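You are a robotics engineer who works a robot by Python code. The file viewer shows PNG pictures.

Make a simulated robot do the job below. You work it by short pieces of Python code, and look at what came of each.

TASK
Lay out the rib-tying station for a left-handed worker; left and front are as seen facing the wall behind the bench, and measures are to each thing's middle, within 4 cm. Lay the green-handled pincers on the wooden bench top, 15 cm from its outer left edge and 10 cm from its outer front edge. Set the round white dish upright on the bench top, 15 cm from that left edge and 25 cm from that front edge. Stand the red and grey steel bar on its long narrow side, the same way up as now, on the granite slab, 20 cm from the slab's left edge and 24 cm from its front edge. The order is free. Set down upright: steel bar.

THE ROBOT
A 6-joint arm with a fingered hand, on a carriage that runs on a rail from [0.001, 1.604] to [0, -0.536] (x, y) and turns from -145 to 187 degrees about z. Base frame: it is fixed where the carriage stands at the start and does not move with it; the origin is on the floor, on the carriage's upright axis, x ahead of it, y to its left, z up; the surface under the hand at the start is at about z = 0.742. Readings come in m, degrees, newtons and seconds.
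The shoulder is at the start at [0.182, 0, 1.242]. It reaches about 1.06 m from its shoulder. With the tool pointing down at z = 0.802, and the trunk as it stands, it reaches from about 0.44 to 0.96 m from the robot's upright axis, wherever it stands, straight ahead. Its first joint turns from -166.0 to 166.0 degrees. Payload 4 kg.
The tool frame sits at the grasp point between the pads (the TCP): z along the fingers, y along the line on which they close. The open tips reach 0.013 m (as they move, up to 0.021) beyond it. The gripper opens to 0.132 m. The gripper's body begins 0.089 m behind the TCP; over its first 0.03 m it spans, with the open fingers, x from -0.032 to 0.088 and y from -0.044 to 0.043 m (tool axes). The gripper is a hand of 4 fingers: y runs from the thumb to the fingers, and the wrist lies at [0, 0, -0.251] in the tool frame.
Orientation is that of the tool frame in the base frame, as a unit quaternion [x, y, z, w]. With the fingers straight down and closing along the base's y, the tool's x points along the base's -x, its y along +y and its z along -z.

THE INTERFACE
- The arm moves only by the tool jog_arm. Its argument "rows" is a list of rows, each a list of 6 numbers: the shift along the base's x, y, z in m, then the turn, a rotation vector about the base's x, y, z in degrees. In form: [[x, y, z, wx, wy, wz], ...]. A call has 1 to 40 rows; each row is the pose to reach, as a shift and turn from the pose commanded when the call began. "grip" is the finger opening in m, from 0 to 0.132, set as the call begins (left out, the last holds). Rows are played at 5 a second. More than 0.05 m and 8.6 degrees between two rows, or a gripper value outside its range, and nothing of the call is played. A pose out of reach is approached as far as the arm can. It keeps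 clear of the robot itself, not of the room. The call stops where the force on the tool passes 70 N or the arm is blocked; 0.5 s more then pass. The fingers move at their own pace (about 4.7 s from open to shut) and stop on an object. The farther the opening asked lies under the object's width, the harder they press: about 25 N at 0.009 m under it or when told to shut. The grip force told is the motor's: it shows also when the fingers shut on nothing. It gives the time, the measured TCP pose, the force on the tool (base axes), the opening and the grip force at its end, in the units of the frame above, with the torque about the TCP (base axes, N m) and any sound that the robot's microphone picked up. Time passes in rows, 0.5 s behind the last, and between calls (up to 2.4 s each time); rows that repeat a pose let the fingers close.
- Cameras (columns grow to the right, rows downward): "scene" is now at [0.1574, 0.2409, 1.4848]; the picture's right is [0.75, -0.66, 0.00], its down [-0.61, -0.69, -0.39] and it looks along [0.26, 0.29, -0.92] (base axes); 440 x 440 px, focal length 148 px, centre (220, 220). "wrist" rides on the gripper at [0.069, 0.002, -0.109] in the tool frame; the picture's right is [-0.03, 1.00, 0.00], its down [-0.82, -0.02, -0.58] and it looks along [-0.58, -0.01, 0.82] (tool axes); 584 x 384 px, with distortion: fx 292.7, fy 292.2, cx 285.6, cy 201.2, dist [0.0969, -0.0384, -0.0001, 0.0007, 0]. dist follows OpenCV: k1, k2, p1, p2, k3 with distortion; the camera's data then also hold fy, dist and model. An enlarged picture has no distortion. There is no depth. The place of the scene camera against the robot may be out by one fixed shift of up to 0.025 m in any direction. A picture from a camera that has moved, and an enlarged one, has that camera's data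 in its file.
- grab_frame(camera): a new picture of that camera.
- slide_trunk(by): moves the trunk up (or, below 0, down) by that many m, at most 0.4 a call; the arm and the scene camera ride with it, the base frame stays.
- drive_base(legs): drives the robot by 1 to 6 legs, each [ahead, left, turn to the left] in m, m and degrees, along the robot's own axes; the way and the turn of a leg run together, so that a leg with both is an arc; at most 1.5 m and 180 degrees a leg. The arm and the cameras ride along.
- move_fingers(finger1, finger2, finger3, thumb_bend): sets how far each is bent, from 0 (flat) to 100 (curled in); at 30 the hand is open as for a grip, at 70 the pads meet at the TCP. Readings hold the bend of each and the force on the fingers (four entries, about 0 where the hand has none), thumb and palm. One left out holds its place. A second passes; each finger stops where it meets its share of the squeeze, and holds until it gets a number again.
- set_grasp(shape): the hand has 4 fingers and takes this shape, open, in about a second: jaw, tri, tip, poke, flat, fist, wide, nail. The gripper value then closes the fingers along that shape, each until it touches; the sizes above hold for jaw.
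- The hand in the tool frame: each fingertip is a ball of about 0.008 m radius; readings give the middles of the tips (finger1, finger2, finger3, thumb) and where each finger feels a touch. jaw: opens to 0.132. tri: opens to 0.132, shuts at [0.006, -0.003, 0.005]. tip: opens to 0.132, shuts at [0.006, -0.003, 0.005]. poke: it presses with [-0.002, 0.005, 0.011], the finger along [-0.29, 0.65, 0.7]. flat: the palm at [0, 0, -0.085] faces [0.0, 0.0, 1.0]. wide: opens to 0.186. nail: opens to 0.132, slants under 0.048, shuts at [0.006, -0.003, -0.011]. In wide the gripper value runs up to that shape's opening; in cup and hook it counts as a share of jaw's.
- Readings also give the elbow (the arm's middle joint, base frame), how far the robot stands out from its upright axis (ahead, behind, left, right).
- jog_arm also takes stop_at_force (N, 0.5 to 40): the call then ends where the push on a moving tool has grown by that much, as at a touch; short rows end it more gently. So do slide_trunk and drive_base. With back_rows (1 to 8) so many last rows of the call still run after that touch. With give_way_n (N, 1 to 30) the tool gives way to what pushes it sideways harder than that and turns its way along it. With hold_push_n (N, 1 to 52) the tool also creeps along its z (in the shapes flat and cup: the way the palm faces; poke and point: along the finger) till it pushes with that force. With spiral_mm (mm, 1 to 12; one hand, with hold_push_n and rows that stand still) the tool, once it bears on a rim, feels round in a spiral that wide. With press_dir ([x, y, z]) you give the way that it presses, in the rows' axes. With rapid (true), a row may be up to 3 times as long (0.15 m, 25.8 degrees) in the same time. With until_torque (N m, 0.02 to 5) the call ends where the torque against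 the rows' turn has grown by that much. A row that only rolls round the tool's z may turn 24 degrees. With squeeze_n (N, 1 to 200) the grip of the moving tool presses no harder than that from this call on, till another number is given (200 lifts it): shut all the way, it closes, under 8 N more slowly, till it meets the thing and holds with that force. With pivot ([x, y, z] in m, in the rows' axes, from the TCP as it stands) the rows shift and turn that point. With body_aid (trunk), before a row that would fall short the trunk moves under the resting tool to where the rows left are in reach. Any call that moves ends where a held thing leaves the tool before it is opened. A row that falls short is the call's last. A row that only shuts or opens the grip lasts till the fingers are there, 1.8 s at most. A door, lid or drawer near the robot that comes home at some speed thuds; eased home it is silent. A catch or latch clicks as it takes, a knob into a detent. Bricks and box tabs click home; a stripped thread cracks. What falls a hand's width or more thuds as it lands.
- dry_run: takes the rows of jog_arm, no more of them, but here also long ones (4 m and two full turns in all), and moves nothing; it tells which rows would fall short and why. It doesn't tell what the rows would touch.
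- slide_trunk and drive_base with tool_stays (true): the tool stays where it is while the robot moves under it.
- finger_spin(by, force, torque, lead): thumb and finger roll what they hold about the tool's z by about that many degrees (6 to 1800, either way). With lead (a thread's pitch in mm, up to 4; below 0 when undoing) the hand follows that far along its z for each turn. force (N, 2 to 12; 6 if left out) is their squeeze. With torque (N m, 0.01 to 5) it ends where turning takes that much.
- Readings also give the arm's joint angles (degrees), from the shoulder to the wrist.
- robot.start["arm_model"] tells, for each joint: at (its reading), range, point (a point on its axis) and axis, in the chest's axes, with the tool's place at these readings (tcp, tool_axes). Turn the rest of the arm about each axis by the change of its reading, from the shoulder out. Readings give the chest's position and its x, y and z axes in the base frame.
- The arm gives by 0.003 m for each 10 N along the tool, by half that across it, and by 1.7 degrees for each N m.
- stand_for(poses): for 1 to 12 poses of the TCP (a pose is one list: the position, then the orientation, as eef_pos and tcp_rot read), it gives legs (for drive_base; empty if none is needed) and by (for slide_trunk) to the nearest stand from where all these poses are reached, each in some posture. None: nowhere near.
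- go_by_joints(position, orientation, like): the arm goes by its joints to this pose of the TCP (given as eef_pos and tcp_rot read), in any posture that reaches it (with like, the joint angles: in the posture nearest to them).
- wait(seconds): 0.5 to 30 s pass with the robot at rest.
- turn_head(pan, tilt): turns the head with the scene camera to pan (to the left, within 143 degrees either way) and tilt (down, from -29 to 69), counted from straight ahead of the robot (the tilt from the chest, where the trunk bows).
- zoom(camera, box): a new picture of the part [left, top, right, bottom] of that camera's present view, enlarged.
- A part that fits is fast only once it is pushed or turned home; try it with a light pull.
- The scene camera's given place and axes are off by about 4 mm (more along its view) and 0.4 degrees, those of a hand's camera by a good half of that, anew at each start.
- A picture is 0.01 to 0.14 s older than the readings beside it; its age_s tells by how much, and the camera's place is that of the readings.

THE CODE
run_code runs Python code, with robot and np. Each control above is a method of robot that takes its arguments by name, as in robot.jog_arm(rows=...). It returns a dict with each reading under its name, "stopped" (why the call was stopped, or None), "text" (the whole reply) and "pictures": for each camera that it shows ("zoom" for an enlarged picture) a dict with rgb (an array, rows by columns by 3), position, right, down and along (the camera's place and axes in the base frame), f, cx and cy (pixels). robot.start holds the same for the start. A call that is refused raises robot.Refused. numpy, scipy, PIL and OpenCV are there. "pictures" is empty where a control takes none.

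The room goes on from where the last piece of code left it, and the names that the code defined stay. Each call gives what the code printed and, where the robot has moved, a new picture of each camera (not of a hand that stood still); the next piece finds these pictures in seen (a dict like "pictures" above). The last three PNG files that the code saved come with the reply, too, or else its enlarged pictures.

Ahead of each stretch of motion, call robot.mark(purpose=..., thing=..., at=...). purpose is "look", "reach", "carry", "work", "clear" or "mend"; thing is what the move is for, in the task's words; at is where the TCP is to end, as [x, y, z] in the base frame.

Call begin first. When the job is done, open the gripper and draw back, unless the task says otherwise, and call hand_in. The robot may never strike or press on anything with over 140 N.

Request:
begin()

```text
The code runs in /workdir/runs/start0.
time: 0.0
eef_pos: [0.7556, -0.0505, 1.0439]
tcp_rot: [0.0, 1.0, 0.0, 0.0]
force: [-0.6, 0.3, 0.0]
moment: [-0.03, 0.03, 0.02]
grip_width: 0.1316
grip_force: 0.0
shape: jaw
bend: [30.0, 30.0, 30.0, 30.0]
finger forces: [0.0, 0.0, 0.0, 0.0, 0.0, 0.0]
fingertips: [[0.0183, 0.073, 0.0043], [-0.0177, 0.0739, 0.0054], [-0.0178, -0.074, 0.0046], [0.0173, -0.0742, 0.005]]
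joint angles: [5.0, 38.5, 0.0, 99.7, 0.0, 41.8, -95.0]
elbow: [0.4788, -0.0261, 1.5494]
trunk travel left (down, up): [-0.557, 0.072]
robot x, y, heading: [0.0012, 0.0021, 0.2]
stands out: [0.809, 0.3, 1.834, 0.766]
chest position: [0.1813, 0.0008, 1.2425]
chest axes: [[1.0, 0.0, 0.0], [0.0, 1.0, 0.0], [0.0, 0.0, 1.0]]
head pan, tilt: [48.4, 67.2]
at 0 s; pictures: scene, wrist
```

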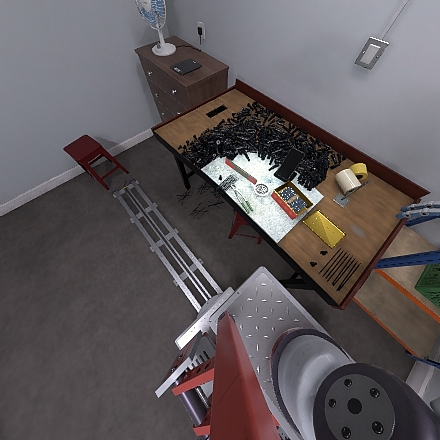

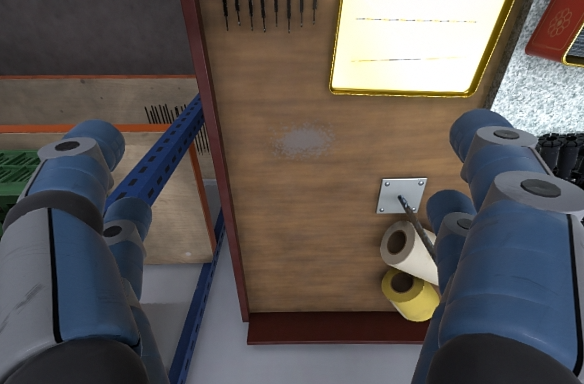

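```python
from PIL import Image
import cv2
print({k:v for k,v in robot.start.items() if k not in('pictures','text')})
for k,p in robot.start['pictures'].items():
    print(k,{a:b for a,b in p.items() if a!='rgb'})
z1=robot.zoom(camera='scene',box=[140,60,440,360])
z2=robot.zoom(camera='scene',box=[195,135,295,235])
z3=robot.zoom(camera='scene',box=[145,75,255,185])
for z in (z1,z2,z3):
    print({a:(b if a!='rgb' else b.shape) for a,b in z['pictures']['zoom'].items()})
```

```text
{'stopped': None, 'time': 0.0, 'eef_pos': [0.7556, -0.0505, 1.0439], 'tcp_rot': [0.0, 1.0, 0.0, 0.0], 'force': [-0.6, 0.3, 0.0], 'moment': [-0.03, 0.03, 0.02], 'grip_width': 0.1316, 'grip_force': 0.0, 'shape': 'jaw', 'bend': [30.0, 30.0, 30.0, 30.0], 'finger forces': [0.0, 0.0, 0.0, 0.0, 0.0, 0.0], 'fingertips': [[0.0183, 0.073, 0.0043], [-0.0177, 0.0739, 0.0054], [-0.0178, -0.074, 0.0046], [0.0173, -0.0742, 0.005]], 'joint angles': [5.0, 38.5, 0.0, 99.7, 0.0, 41.8, -95.0], 'elbow': [0.4788, -0.0261, 1.5494], 'trunk travel left (down, up)': [-0.557, 0.072], 'robot x, y, heading': [0.0012, 0.0021, 0.2], 'stands out': [0.809, 0.3, 1.834, 0.766], 'chest position': [0.1813, 0.0008, 1.2425], 'chest axes': [[1.0, 0.0, 0.0], [0.0, 1.0, 0.0], [0.0, 0.0, 1.0]], 'head pan, tilt': [48.4, 67.2], 'arm_model': {'at': [4.97, 38.53, 0.0, 99.66, -0.01, 41.81, -94.96], 'range': [[-164.0, 164.0], [-84.0, 118.0], [0.0, 0.0], [2.0, 147.0], [-164.0, 164.0], [-115.0, 115.0], [-172.0, 172.0]], 'point': [[0.0, 0.0, -0.1625], [0.0, 0.0, 0.0], [0.0789, -0.0069, 0.0995], [0.2944, -0.0256, 0.3067], [0.404, -0.0351, 0.2437], [0.5738, -0.0499, 0.0532], [0.5738, -0.0499, -0.0168]], 'axis': [[0.0, 0.0, -1.0], [0.0866, 0.9962, 0.0], [0.0, 0.0, 0.0], [0.0866, 0.9962, 0.0], [0.6642, -0.0577, -0.7453], [0.0865, 0.9962, -0.0001],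 [0.0, -0.0001, -1.0]], 'slides': [False, False, False, False, False, False, False], 'tcp': [0.5738, -0.0499, -0.1982], 'tool_axes': [[-1.0, 0.0, 0.0], [0.0, 1.0, -0.0001], [0.0, -0.0001, -1.0]]}}
scene {'position': array([0.1574, 0.2409, 1.4848]), 'right': array([ 0.7476, -0.6642,  0.    ]), 'down': array([-0.6123, -0.6891, -0.3876]), 'along': array([ 0.2574,  0.2897, -0.9218]), 'f': 148.4, 'cx': 220.0, 'cy': 220.0, 'age_s': 0.048}
wrist {'position': array([ 0.6875, -0.0479,  1.1544]), 'right': array([ 2.610e-02,  9.997e-01, -8.000e-04]), 'down': array([ 0.8159, -0.0208,  0.5778]), 'along': array([ 0.5776, -0.0157, -0.8161]), 'f': 292.7, 'cx': 285.6, 'cy': 201.2, 'fy': 292.2, 'dist': array([ 0.0969, -0.0384, -0.0001,  0.0007,  0.    ]), 'model': 'radial', 'age_s': 0.031}
{'position': array([0.1574, 0.2409, 1.4848]), 'right': array([ 0.7476, -0.6642,  0.    ]), 'down': array([-0.6123, -0.6891, -0.3876]), 'along': array([ 0.2574,  0.2897, -0.9218]), 'f': 217.6, 'cx': 117.3, 'cy': 234.7, 'age_s': 0.048, 'rgb': (440, 440, 3)}
{'position': array([0.1574, 0.2409, 1.4848]), 'right': array([ 0.7476, -0.6642,  0.    ]), 'down': array([-0.6123, -0.6891, -0.3876]), 'along': array([ 0.2574,  0.2897, -0.9218]), 'f': 652.8, 'cx': 110.0, 'cy': 374.0, 'age_s': 0.048, 'rgb': (440, 440, 3)}
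{'position': array([0.1574, 0.2409, 1.4848]), 'right': array([ 0.7476, -0.6642,  0.    ]), 'down': array([-0.6123, -0.6891, -0.3876]), 'along': array([ 0.2574,  0.2897, -0.9218]), 'f': 593.5, 'cx': 300.0, 'cy': 580.0, 'age_s': 0.048, 'rgb': (440, 440, 3)}
at 0 s; pictures: 002_zoom.png, 003_zoom.png, 004_zoom.png
```

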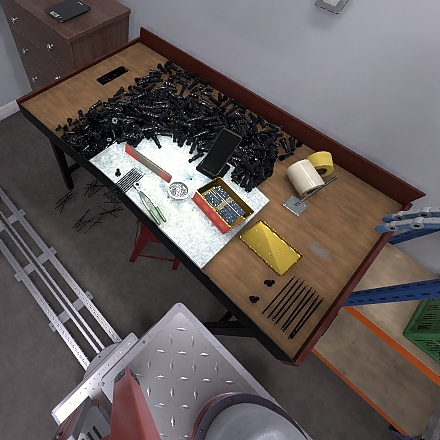

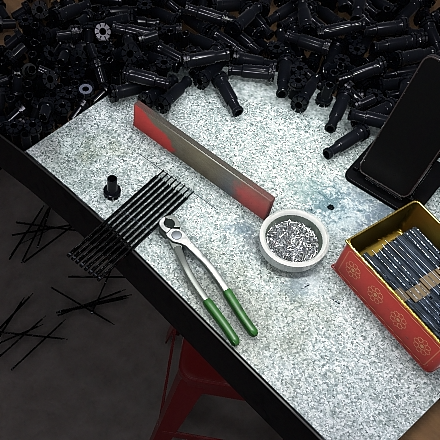

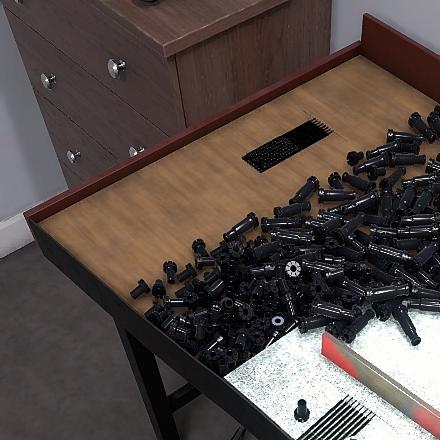

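```python
def ray(p,u,v):
    if 'dist' in p and p.get('dist') is not None:
        K=np.array([[p['f'],0,p['cx']],[0,p.get('fy',p['f']),p['cy']],[0,0,1]])
        x,y=cv2.undistortPoints(np.array([[[u,v]]],float),K,np.array(p['dist'],float))[0,0]
    else:
        x=(u-p['cx'])/p['f']; y=(v-p['cy'])/p.get('fy',p['f'])
    d=np.array(p['along'])+x*np.array(p['right'])+y*np.array(p['down'])
    return np.array(p['position']),d
def onz(p,u,v,z):
    o,d=ray(p,u,v); return o+d*(z-o[2])/d[2]
def proj(p,P):
    P=np.asarray(P,float); d=P-np.array(p['position'])
    zc=d@np.array(p['along']); x=d@np.array(p['right'])/zc; y=d@np.array(p['down'])/zc
    if 'dist' in p and p.get('dist') is not None:
        k1,k2,p1,p2,k3=p['dist']; r2=x*x+y*y; s=1+k1*r2+k2*r2*r2+k3*r2**3
        x,y=x*s+2*p1*x*y+p2*(r2+2*x*x), y*s+p1*(r2+2*y*y)+2*p2*x*y
    return np.stack([p['cx']+p['f']*x,p['cy']+p.get('fy',p['f'])*y],-1),zc
def tiles(cam,box,step=70):
    out=[]
    for l in range(box[0],box[2],step):
        for t in range(box[1],box[3],step):
            W,H=(440,440) if cam=='scene' else (584,384)
            l2=min(l,W-step-4); t2=min(t,H-step-4)
            out.append(robot.zoom(camera=cam,box=[l2,t2,l2+step+4,t2+step+4])['pictures']['zoom'])
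    return out
def ortho(ps,z,xr,yr,res=0.001,grid=0.05,name=None):
    # picture: up = +x, left = +y
    xs=np.arange(xr[1],xr[0],-res); ys=np.arange(yr[1],yr[0],-res)
    X,Y=np.meshgrid(xs,ys,indexing='ij'); P=np.stack([X,Y,np.full_like(X,z)],-1)
    img=np.zeros(X.shape+(3,),np.uint8)
    for p in ps:
        uv,zc=proj(p,P); h,w=p['rgb'].shape[:2]
        m=(uv[...,0]>=1)&(uv[...,0]<w-2)&(uv[...,1]>=1)&(uv[...,1]<h-2)&(zc>0)
        r=cv2.remap(np.ascontiguousarray(p['rgb']),uv[...,0].astype(np.float32)-0.5,uv[...,1].astype(np.float32)-0.5,cv2.INTER_LINEAR)
        img[m]=r[m]
    if grid:
        ov=img.copy()
        for x in np.arange(np.ceil(xr[0]/grid)*grid,xr[1],grid):
            r=int(round((xr[1]-x)/res)); cv2.line(ov,(0,r),(img.shape[1],r),(0,255,255),1)
        for y in np.arange(np.ceil(yr[0]/grid)*grid,yr[1],grid):
            c=int(round((yr[1]-y)/res)); cv2.line(ov,(c,0),(c,img.shape[0]),(0,255,255),1)
        img=cv2.addWeighted(img,0.7,ov,0.3,0)
        for x in np.arange(np.ceil(xr[0]/grid)*grid,xr[1],grid):
            r=int(round((xr[1]-x)/res)); cv2.putText(img,'%.2f'%x,(2,r-2),0,0.4,(255,255,0),1)
        for y in np.arange(np.ceil(yr[0]/grid)*grid,yr[1],grid):
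            c=int(round((yr[1]-y)/res)); cv2.putText(img,'%.2f'%y,(c+2,12),0,0.4,(255,255,0),1)
    if name: Image.fromarray(img).save(name)
    return img
T0=tiles('scene',[145,70,425,315])
ortho(T0,0.742,(0.25,1.25),(-0.3,1.7),res=0.0015,grid=0.1,name='o1.png')
ortho(T0,0.765,(0.3,0.9),(0.15,1.0),res=0.0007,grid=0.05,name='o2.png');
```

```text
at 0 s; pictures: o1.png, o2.png
```

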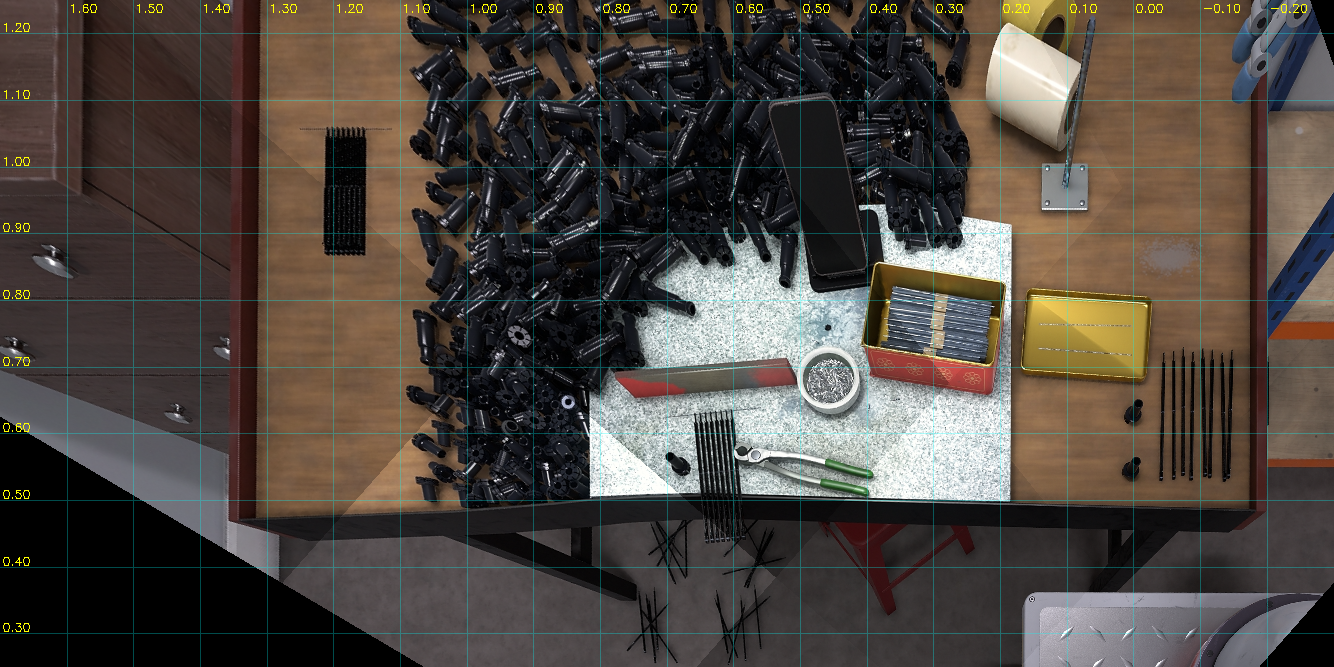

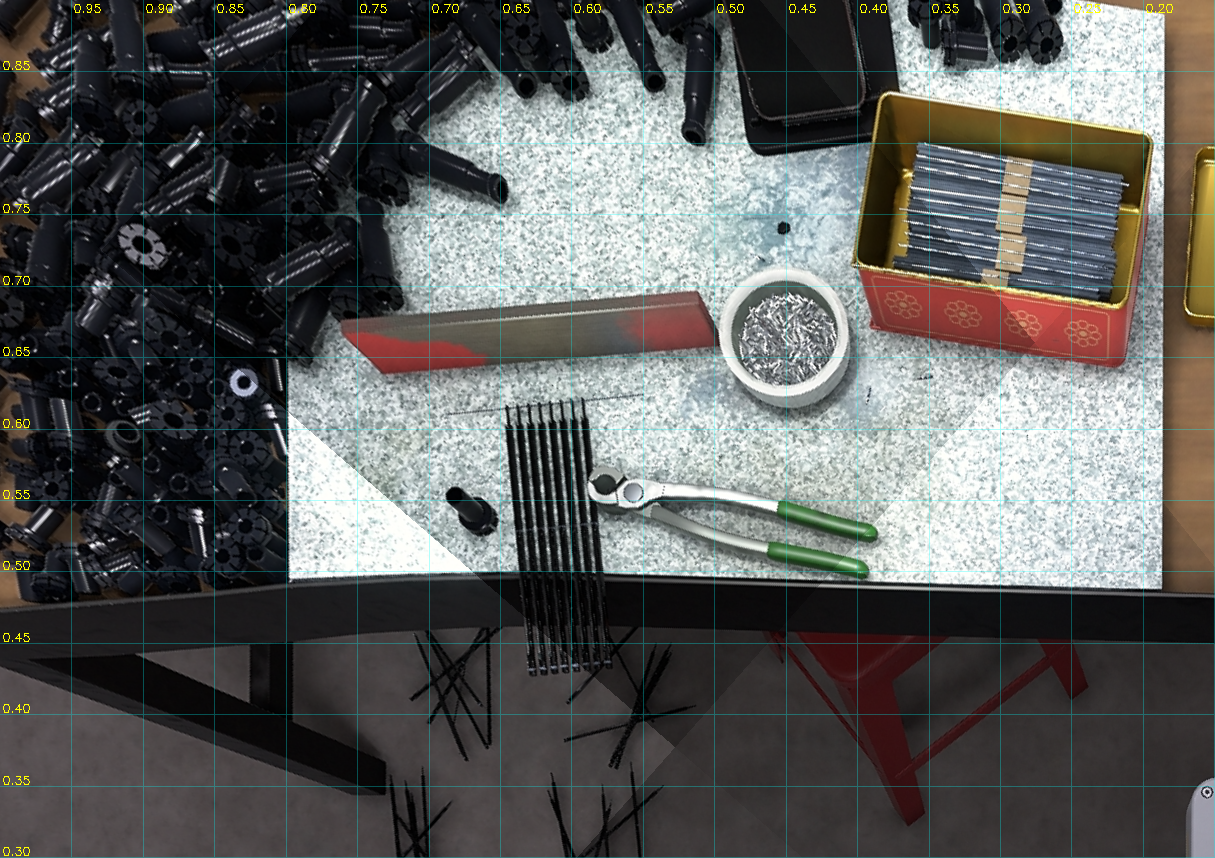

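```python
def Z(box,cam='scene'):
    return robot.zoom(camera=cam,box=box)['pictures']['zoom']
def save(ps,name,s=2):
    ims=[cv2.resize(p['rgb'],None,fx=s,fy=s,interpolation=cv2.INTER_CUBIC) for p in ps]
    Image.fromarray(np.hstack(ims)).save(name)
a=Z([145,110,205,170]); b=Z([190,150,250,210]); c=Z([225,175,275,225]); d=Z([260,205,320,265]); e=Z([300,255,360,315]); f=Z([220,150,275,205])
save([a,b],'a.png');save([c,f],'b.png');save([d,e],'c.png')
```

```text
at 0 s; pictures: a.png, b.png, c.png
```

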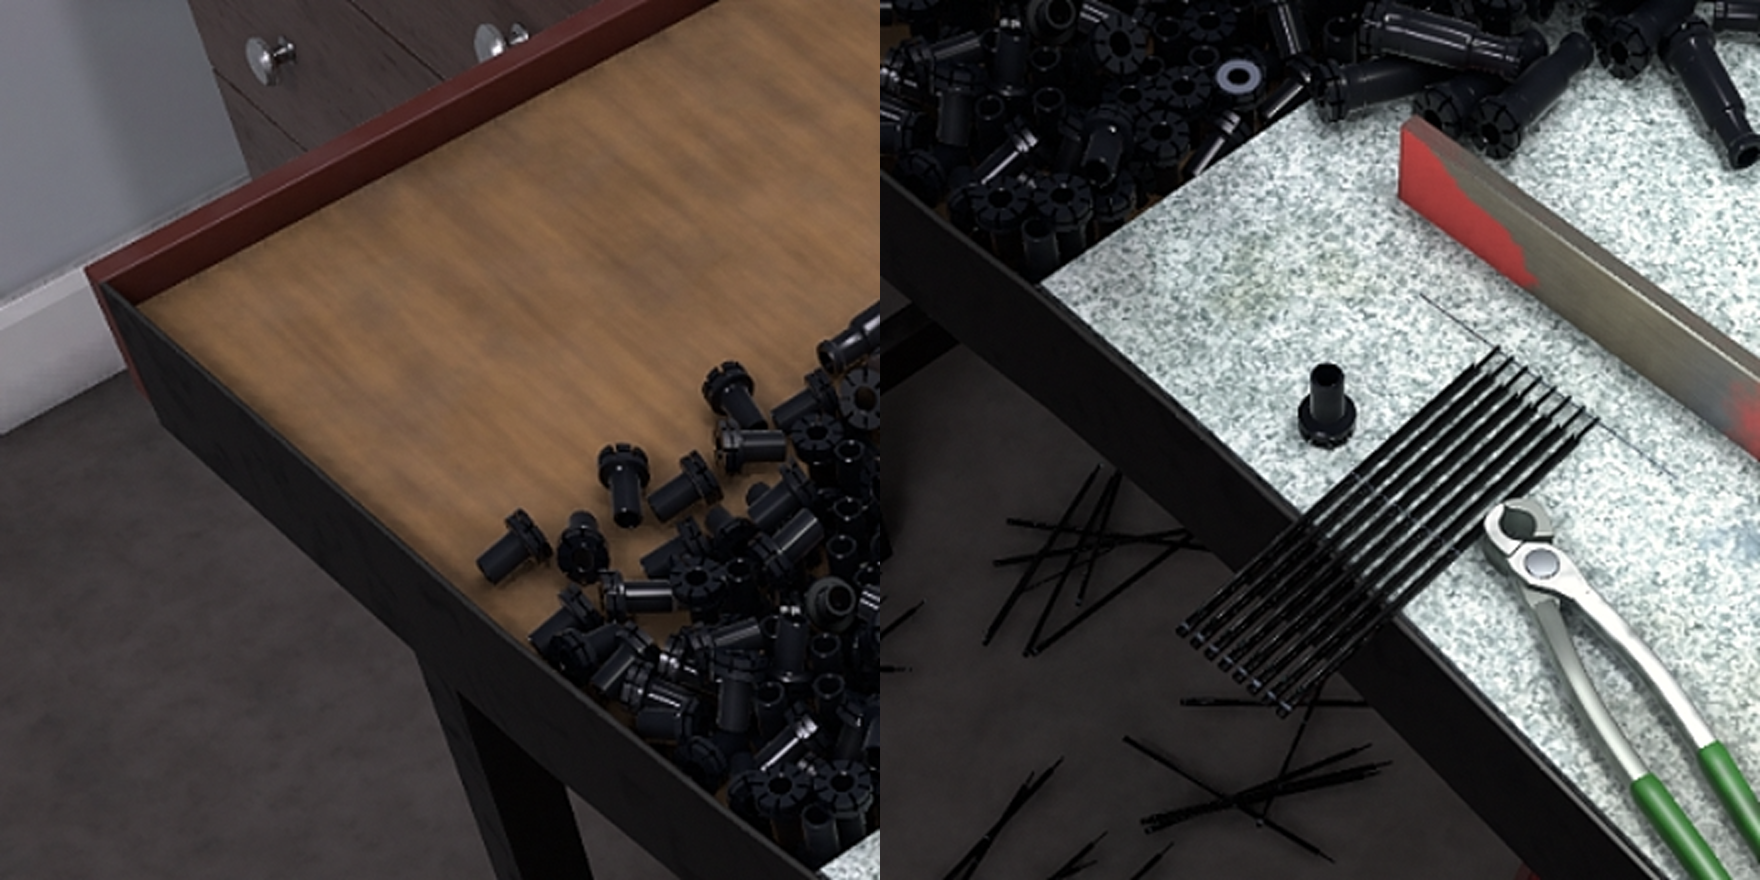

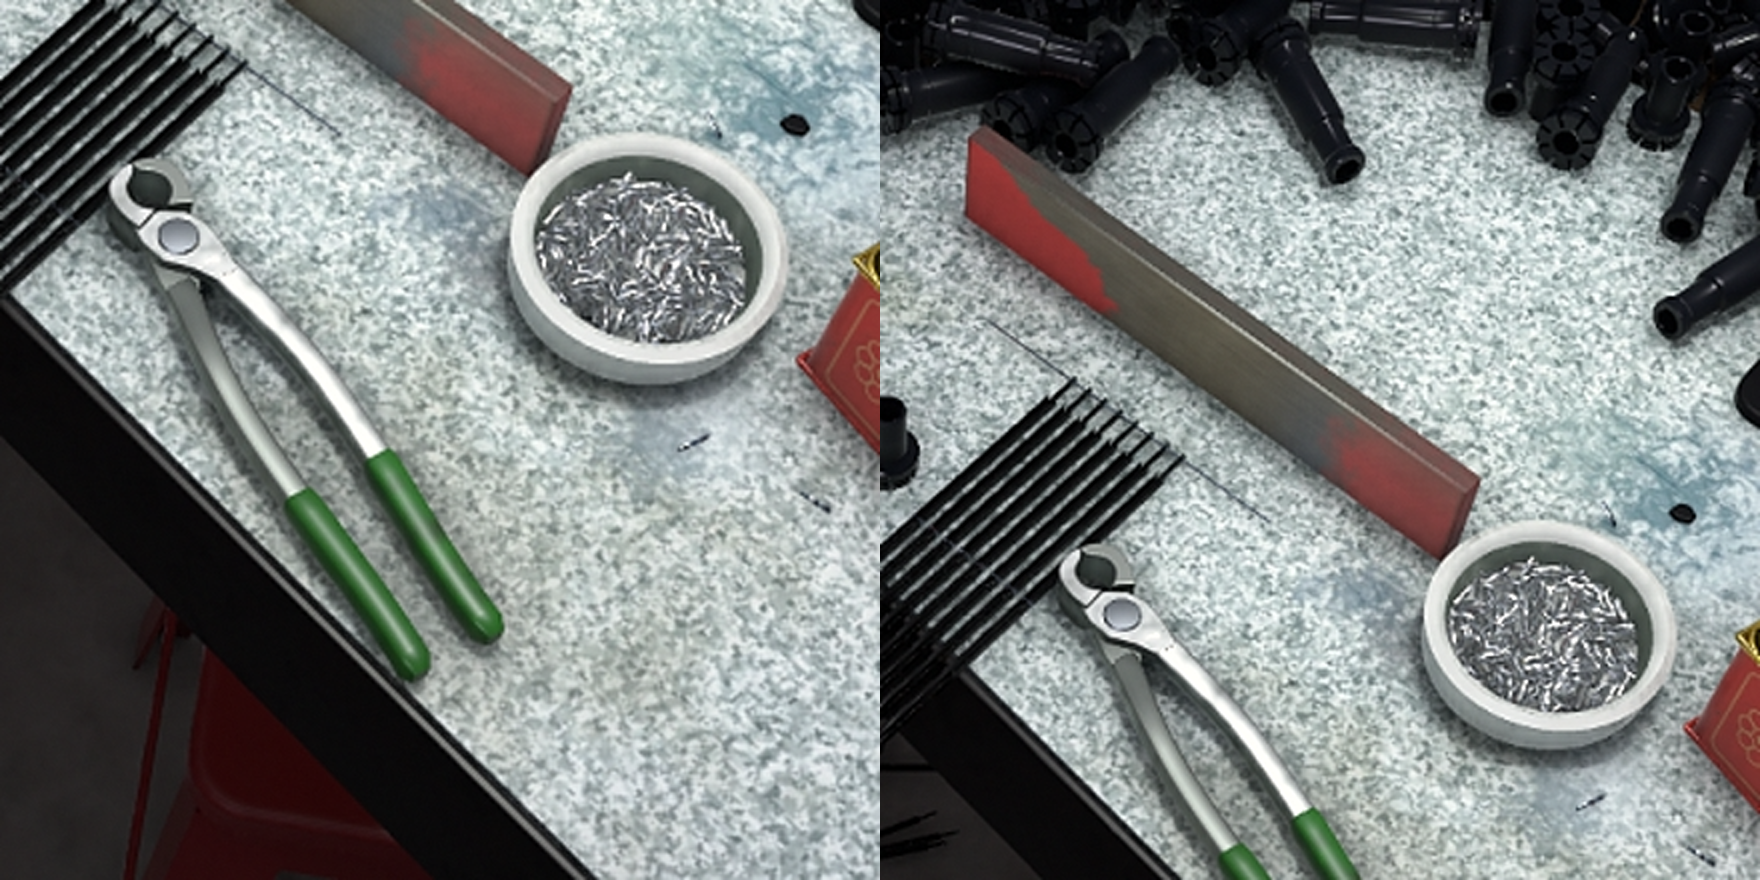

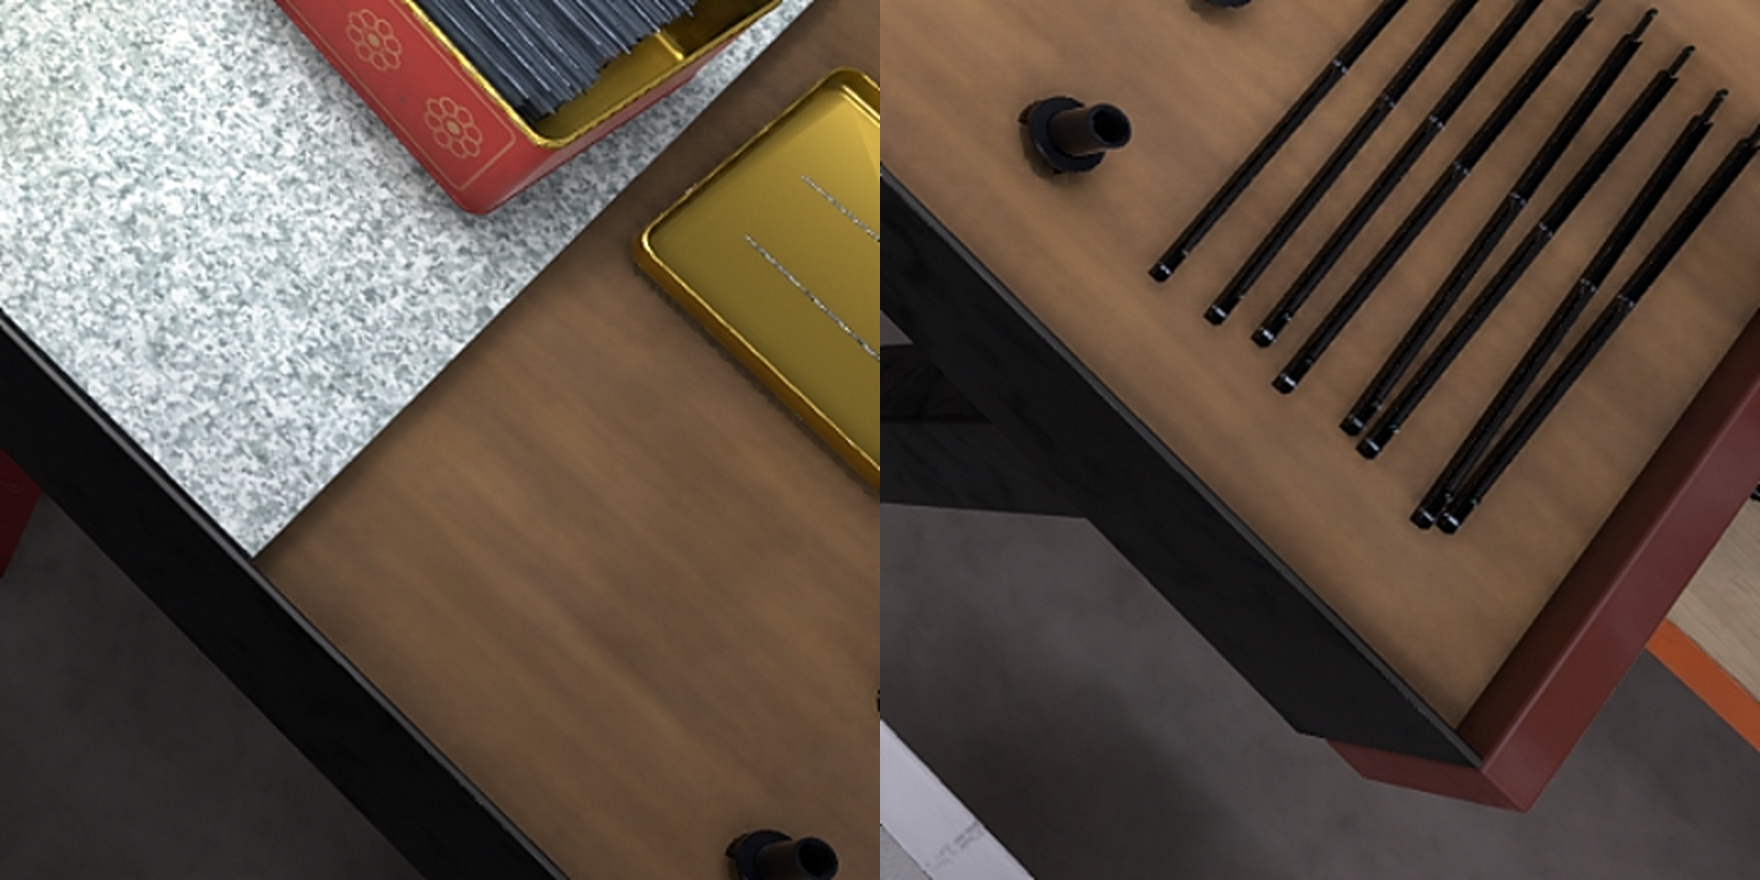

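```python
W0=robot.grab_frame(camera='wrist')['pictures']['wrist']
WZ=[Z(b,'wrist') for b in ([180,0,380,130],[330,0,530,130],[180,110,380,240],[330,110,530,240],[200,220,450,384])]
print({a:(b if a!='rgb' else b.shape) for a,b in WZ[0].items()})
A=ortho([W0]+WZ,0.742,(0.62,1.05),(-0.25,0.35),res=0.0007,grid=0.05)
B=ortho(T0,0.742,(0.62,1.05),(-0.25,0.35),res=0.0007,grid=0.05)
Image.fromarray(np.hstack([A,B])).save('a.png')
h=Z([385,185,440,240]); 
im=cv2.resize(h['rgb'],None,fx=2,fy=2)
from scipy.spatial.transform import Rotation as R
r=robot.start
for t in r['fingertips']:
    P=np.array(r['eef_pos'])+R.from_quat(r['tcp_rot']).apply(t)
    uv,zc=proj(h,P); print(P,uv,zc); cv2.circle(im,tuple(int(x) for x in uv*2),int(2*0.008*h['f']/zc),(255,0,0),1)
Image.fromarray(im).save('b.png')
```

```text
{'position': array([ 0.6875, -0.0479,  1.1544]), 'right': array([ 2.610e-02,  9.997e-01, -8.000e-04]), 'down': array([ 0.8159, -0.0208,  0.5778]), 'along': array([ 0.5776, -0.0157, -0.8161]), 'f': 868.1, 'cx': 308.1, 'cy': 577.4, 'age_s': 0.031, 'rgb': (385, 584, 3)}
[0.7373 0.0225 1.0396] [ 63.59748164 203.44513236] 0.49638113999999983
[0.7733 0.0234 1.0385] [ 96.44714467 152.96814792] 0.5069222499999999
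[ 0.7734 -0.1245  1.0393] [481.44037188 401.15858779] 0.4633639199999998
[ 0.7383 -0.1247  1.0389] [447.84366099 460.35991933] 0.45463995999999973
at 0 s; pictures: a.png, b.png
```

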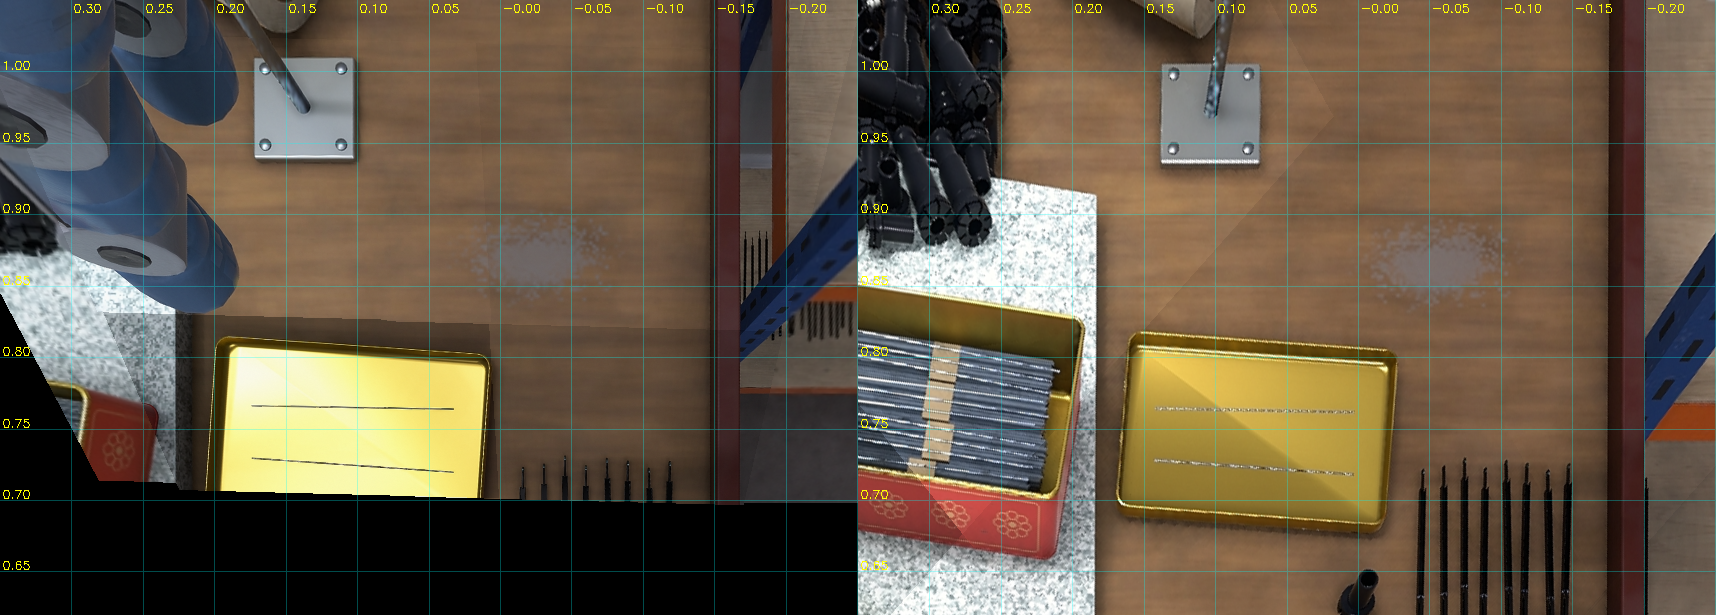

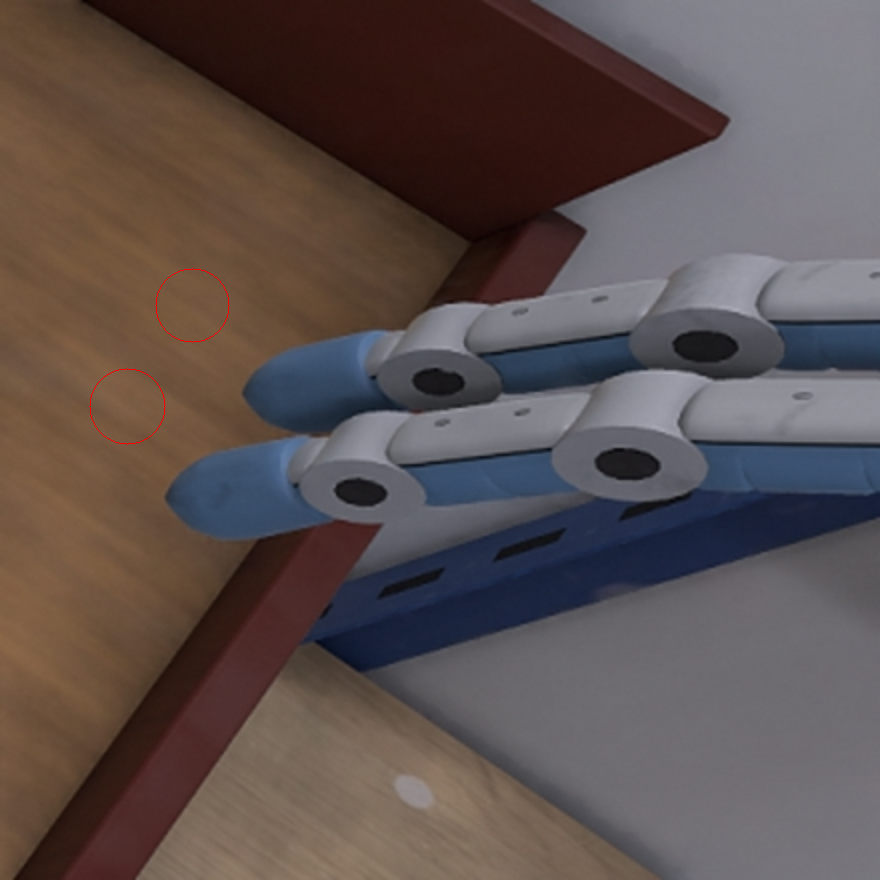

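```python
def quat(psi): return (R.from_euler('z',psi,degrees=True)*R.from_quat([0,1,0,0])).as_quat().tolist()
print(robot.stand_for(poses=[[0.54,0.52,0.78]+quat(-104),[0.57,1.22,0.76]+quat(-115),[0.72,1.22,0.76]+quat(-90),[0.65,0.47,0.78]+quat(-90),[0.73,0.62,0.79]+quat(-90)])['text'])
def show(r):
    for k in ('stopped','time','eef_pos','tcp_rot','force','moment','grip_width','grip_force','bend','finger forces','fingertips','joint angles','robot x, y, heading'):
        print(k,r.get(k))
    ex=[k for k in r if k not in robot.start]
    for k in ex: print(k,r[k])
robot.mark(purpose='reach',thing='green-handled pincers',at=[0.54,0.53,0.78])
r=robot.drive_base(legs=[[0,0.85,0]]); show(r)
```

```text
legs: [[0.0005, 0.7493, 0.0]]
by: -0.2
stopped stopped in leg 1: the robot was blocked (the scanner: something stands in an arm's way); the commanded pose is now the measured one
time 7.5
eef_pos [0.7554, 0.4363, 1.0442]
tcp_rot [0.006, 1.0, 0.0, -0.001]
force [-0.1, -0.6, 0.7]
moment [0.03, 0.03, 0.03]
grip_width 0.1316
grip_force 0.0
bend [30.0, 30.0, 30.0, 30.0]
finger forces [0.0, 0.0, 0.0, 0.0, 0.0, 0.0]
fingertips [[0.0183, 0.073, 0.0043], [-0.0177, 0.0739, 0.0054], [-0.0178, -0.074, 0.0046], [0.0173, -0.0742, 0.005]]
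joint angles [5.0, 38.5, 0.0, 99.7, 0.0, 41.8, -95.0]
robot x, y, heading [0.0039, 0.4991, -0.8]
stops so far 1
stopped in leg 1 the robot was blocked (the scanner: something stands in an arm's way); the commanded pose is now the measured one
at 7 s; pictures: scene, wrist
```

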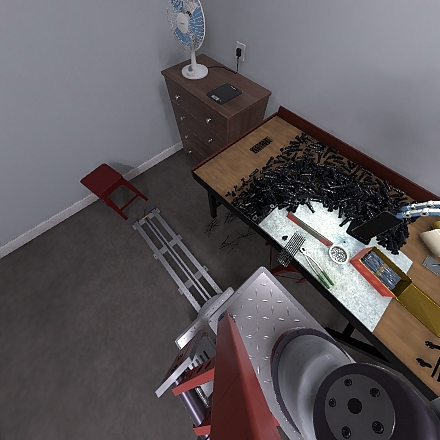

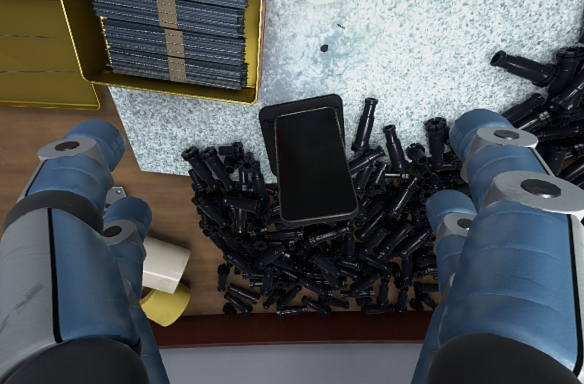

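```python
print(r['text'])
T1=tiles('scene',[160,55,440,335])
W1=robot.grab_frame(camera='wrist')['pictures']['wrist']
WZ1=[Z(b,'wrist') for b in ([60,0,260,130],[230,0,430,130],[384,0,584,130],[220,110,420,240])]
robot.mark(purpose='look',thing='what stands in the arm\'s way',at=r['eef_pos'])
r=robot.turn_head(pan=0,tilt=25); show(r)
```

```text
time: 7.5
eef_pos: [0.7554, 0.4363, 1.0442]
tcp_rot: [0.006, 1.0, 0.0, -0.001]
force: [-0.1, -0.6, 0.7]
moment: [0.03, 0.03, 0.03]
grip_width: 0.1316
grip_force: 0.0
shape: jaw
bend: [30.0, 30.0, 30.0, 30.0]
finger forces: [0.0, 0.0, 0.0, 0.0, 0.0, 0.0]
fingertips: [[0.0183, 0.073, 0.0043], [-0.0177, 0.0739, 0.0054], [-0.0178, -0.074, 0.0046], [0.0173, -0.0742, 0.005]]
joint angles: [5.0, 38.5, 0.0, 99.7, 0.0, 41.8, -95.0]
elbow: [0.474, 0.4653, 1.55]
trunk travel left (down, up): [-0.557, 0.072]
robot x, y, heading: [0.0039, 0.4991, -0.8]
stands out: [0.809, 0.3, 1.339, 1.265]
chest position: [0.1827, 0.4936, 1.2417]
chest axes: [[0.9999, -0.0138, 0.0], [0.0138, 0.9999, 0.0], [0.0, 0.0, 1.0]]
head pan, tilt: [48.4, 67.2]
stops so far: 1
stopped in leg 1: the robot was blocked (the scanner: something stands in an arm's way); the commanded pose is now the measured one
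stopped None
time 9.0
eef_pos [0.7554, 0.4363, 1.0442]
tcp_rot [0.006, 1.0, 0.0, -0.001]
force [-0.1, 0.1, 0.0]
moment [0.0, 0.01, 0.0]
grip_width 0.1316
grip_force 0.1
bend [30.0, 30.0, 30.0, 30.0]
finger forces [0.0, 0.0, 0.1, 0.0, 0.1, 0.0]
fingertips [[0.0183, 0.073, 0.0043], [-0.0177, 0.0739, 0.0054], [-0.0178, -0.074, 0.0046], [0.0173, -0.0742, 0.005]]
joint angles [5.0, 38.5, 0.0, 99.7, 0.0, 41.8, -95.0]
robot x, y, heading [0.0039, 0.4991, -0.8]
stops so far 1
at 9 s; pictures: scene, wrist, 055_zoom.png, 056_zoom.png, 057_zoom.png
```

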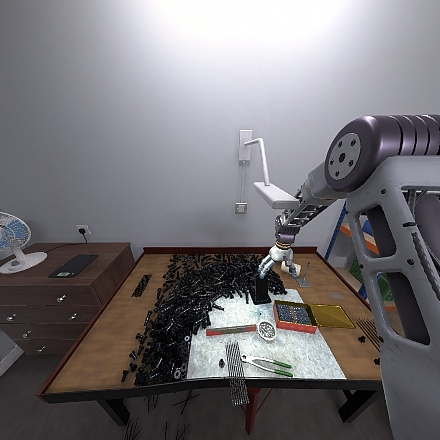

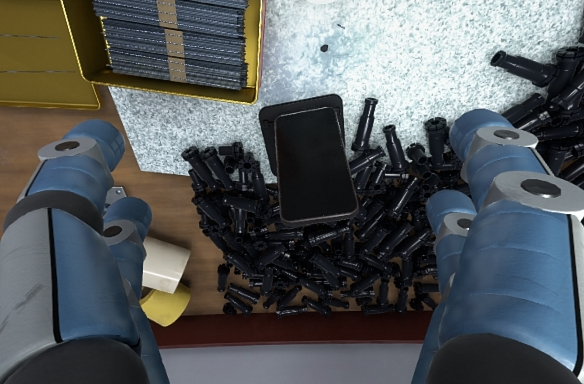

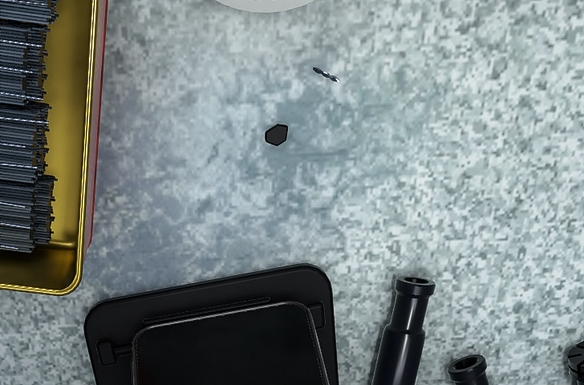

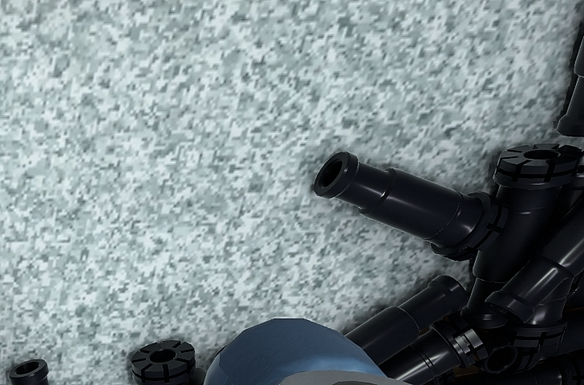

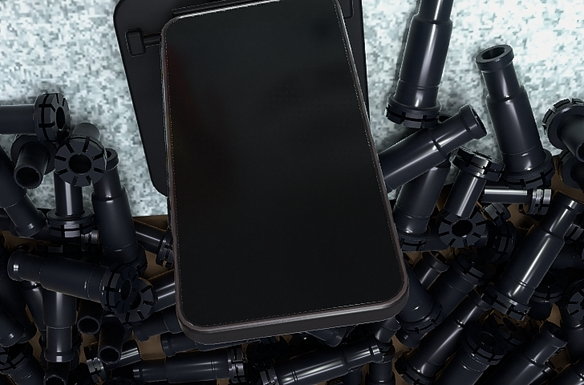

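```python
S2=seen['scene']; print({a:b for a,b in S2.items() if a!='rgb'})
print({a:b for a,b in T1[0].items() if a!='rgb'})
L1=Z([215,115,335,235]); L2=Z([245,165,315,235]); L3=Z([245,225,315,295]); L4=Z([215,100,440,325])
T2=tiles('scene',[0,200,420,410])
save([L1,L2],'a.png'); save([L3,L4],'b.png')
ortho(T2,0.742,(0.25,1.25),(-0.3,1.7),res=0.0015,grid=0.1,name='c.png');
```

```text
{'position': array([0.2314, 0.6839, 1.5558]), 'right': array([-0.0139, -0.9999,  0.    ]), 'down': array([-0.4231,  0.0059, -0.9061]), 'along': array([ 0.906 , -0.0126, -0.4231]), 'f': 148.4, 'cx': 220.0, 'cy': 220.0, 'age_s': 0.033}
{'position': array([0.1614, 0.7358, 1.4848]), 'right': array([ 0.7383, -0.6744,  0.    ]), 'down': array([-0.6217, -0.6806, -0.3876]), 'along': array([ 0.2614,  0.2861, -0.9218]), 'f': 882.2, 'cx': 356.8, 'cy': 981.1, 'age_s': 0.039}
at 9 s; pictures: a.png, b.png, c.png
```

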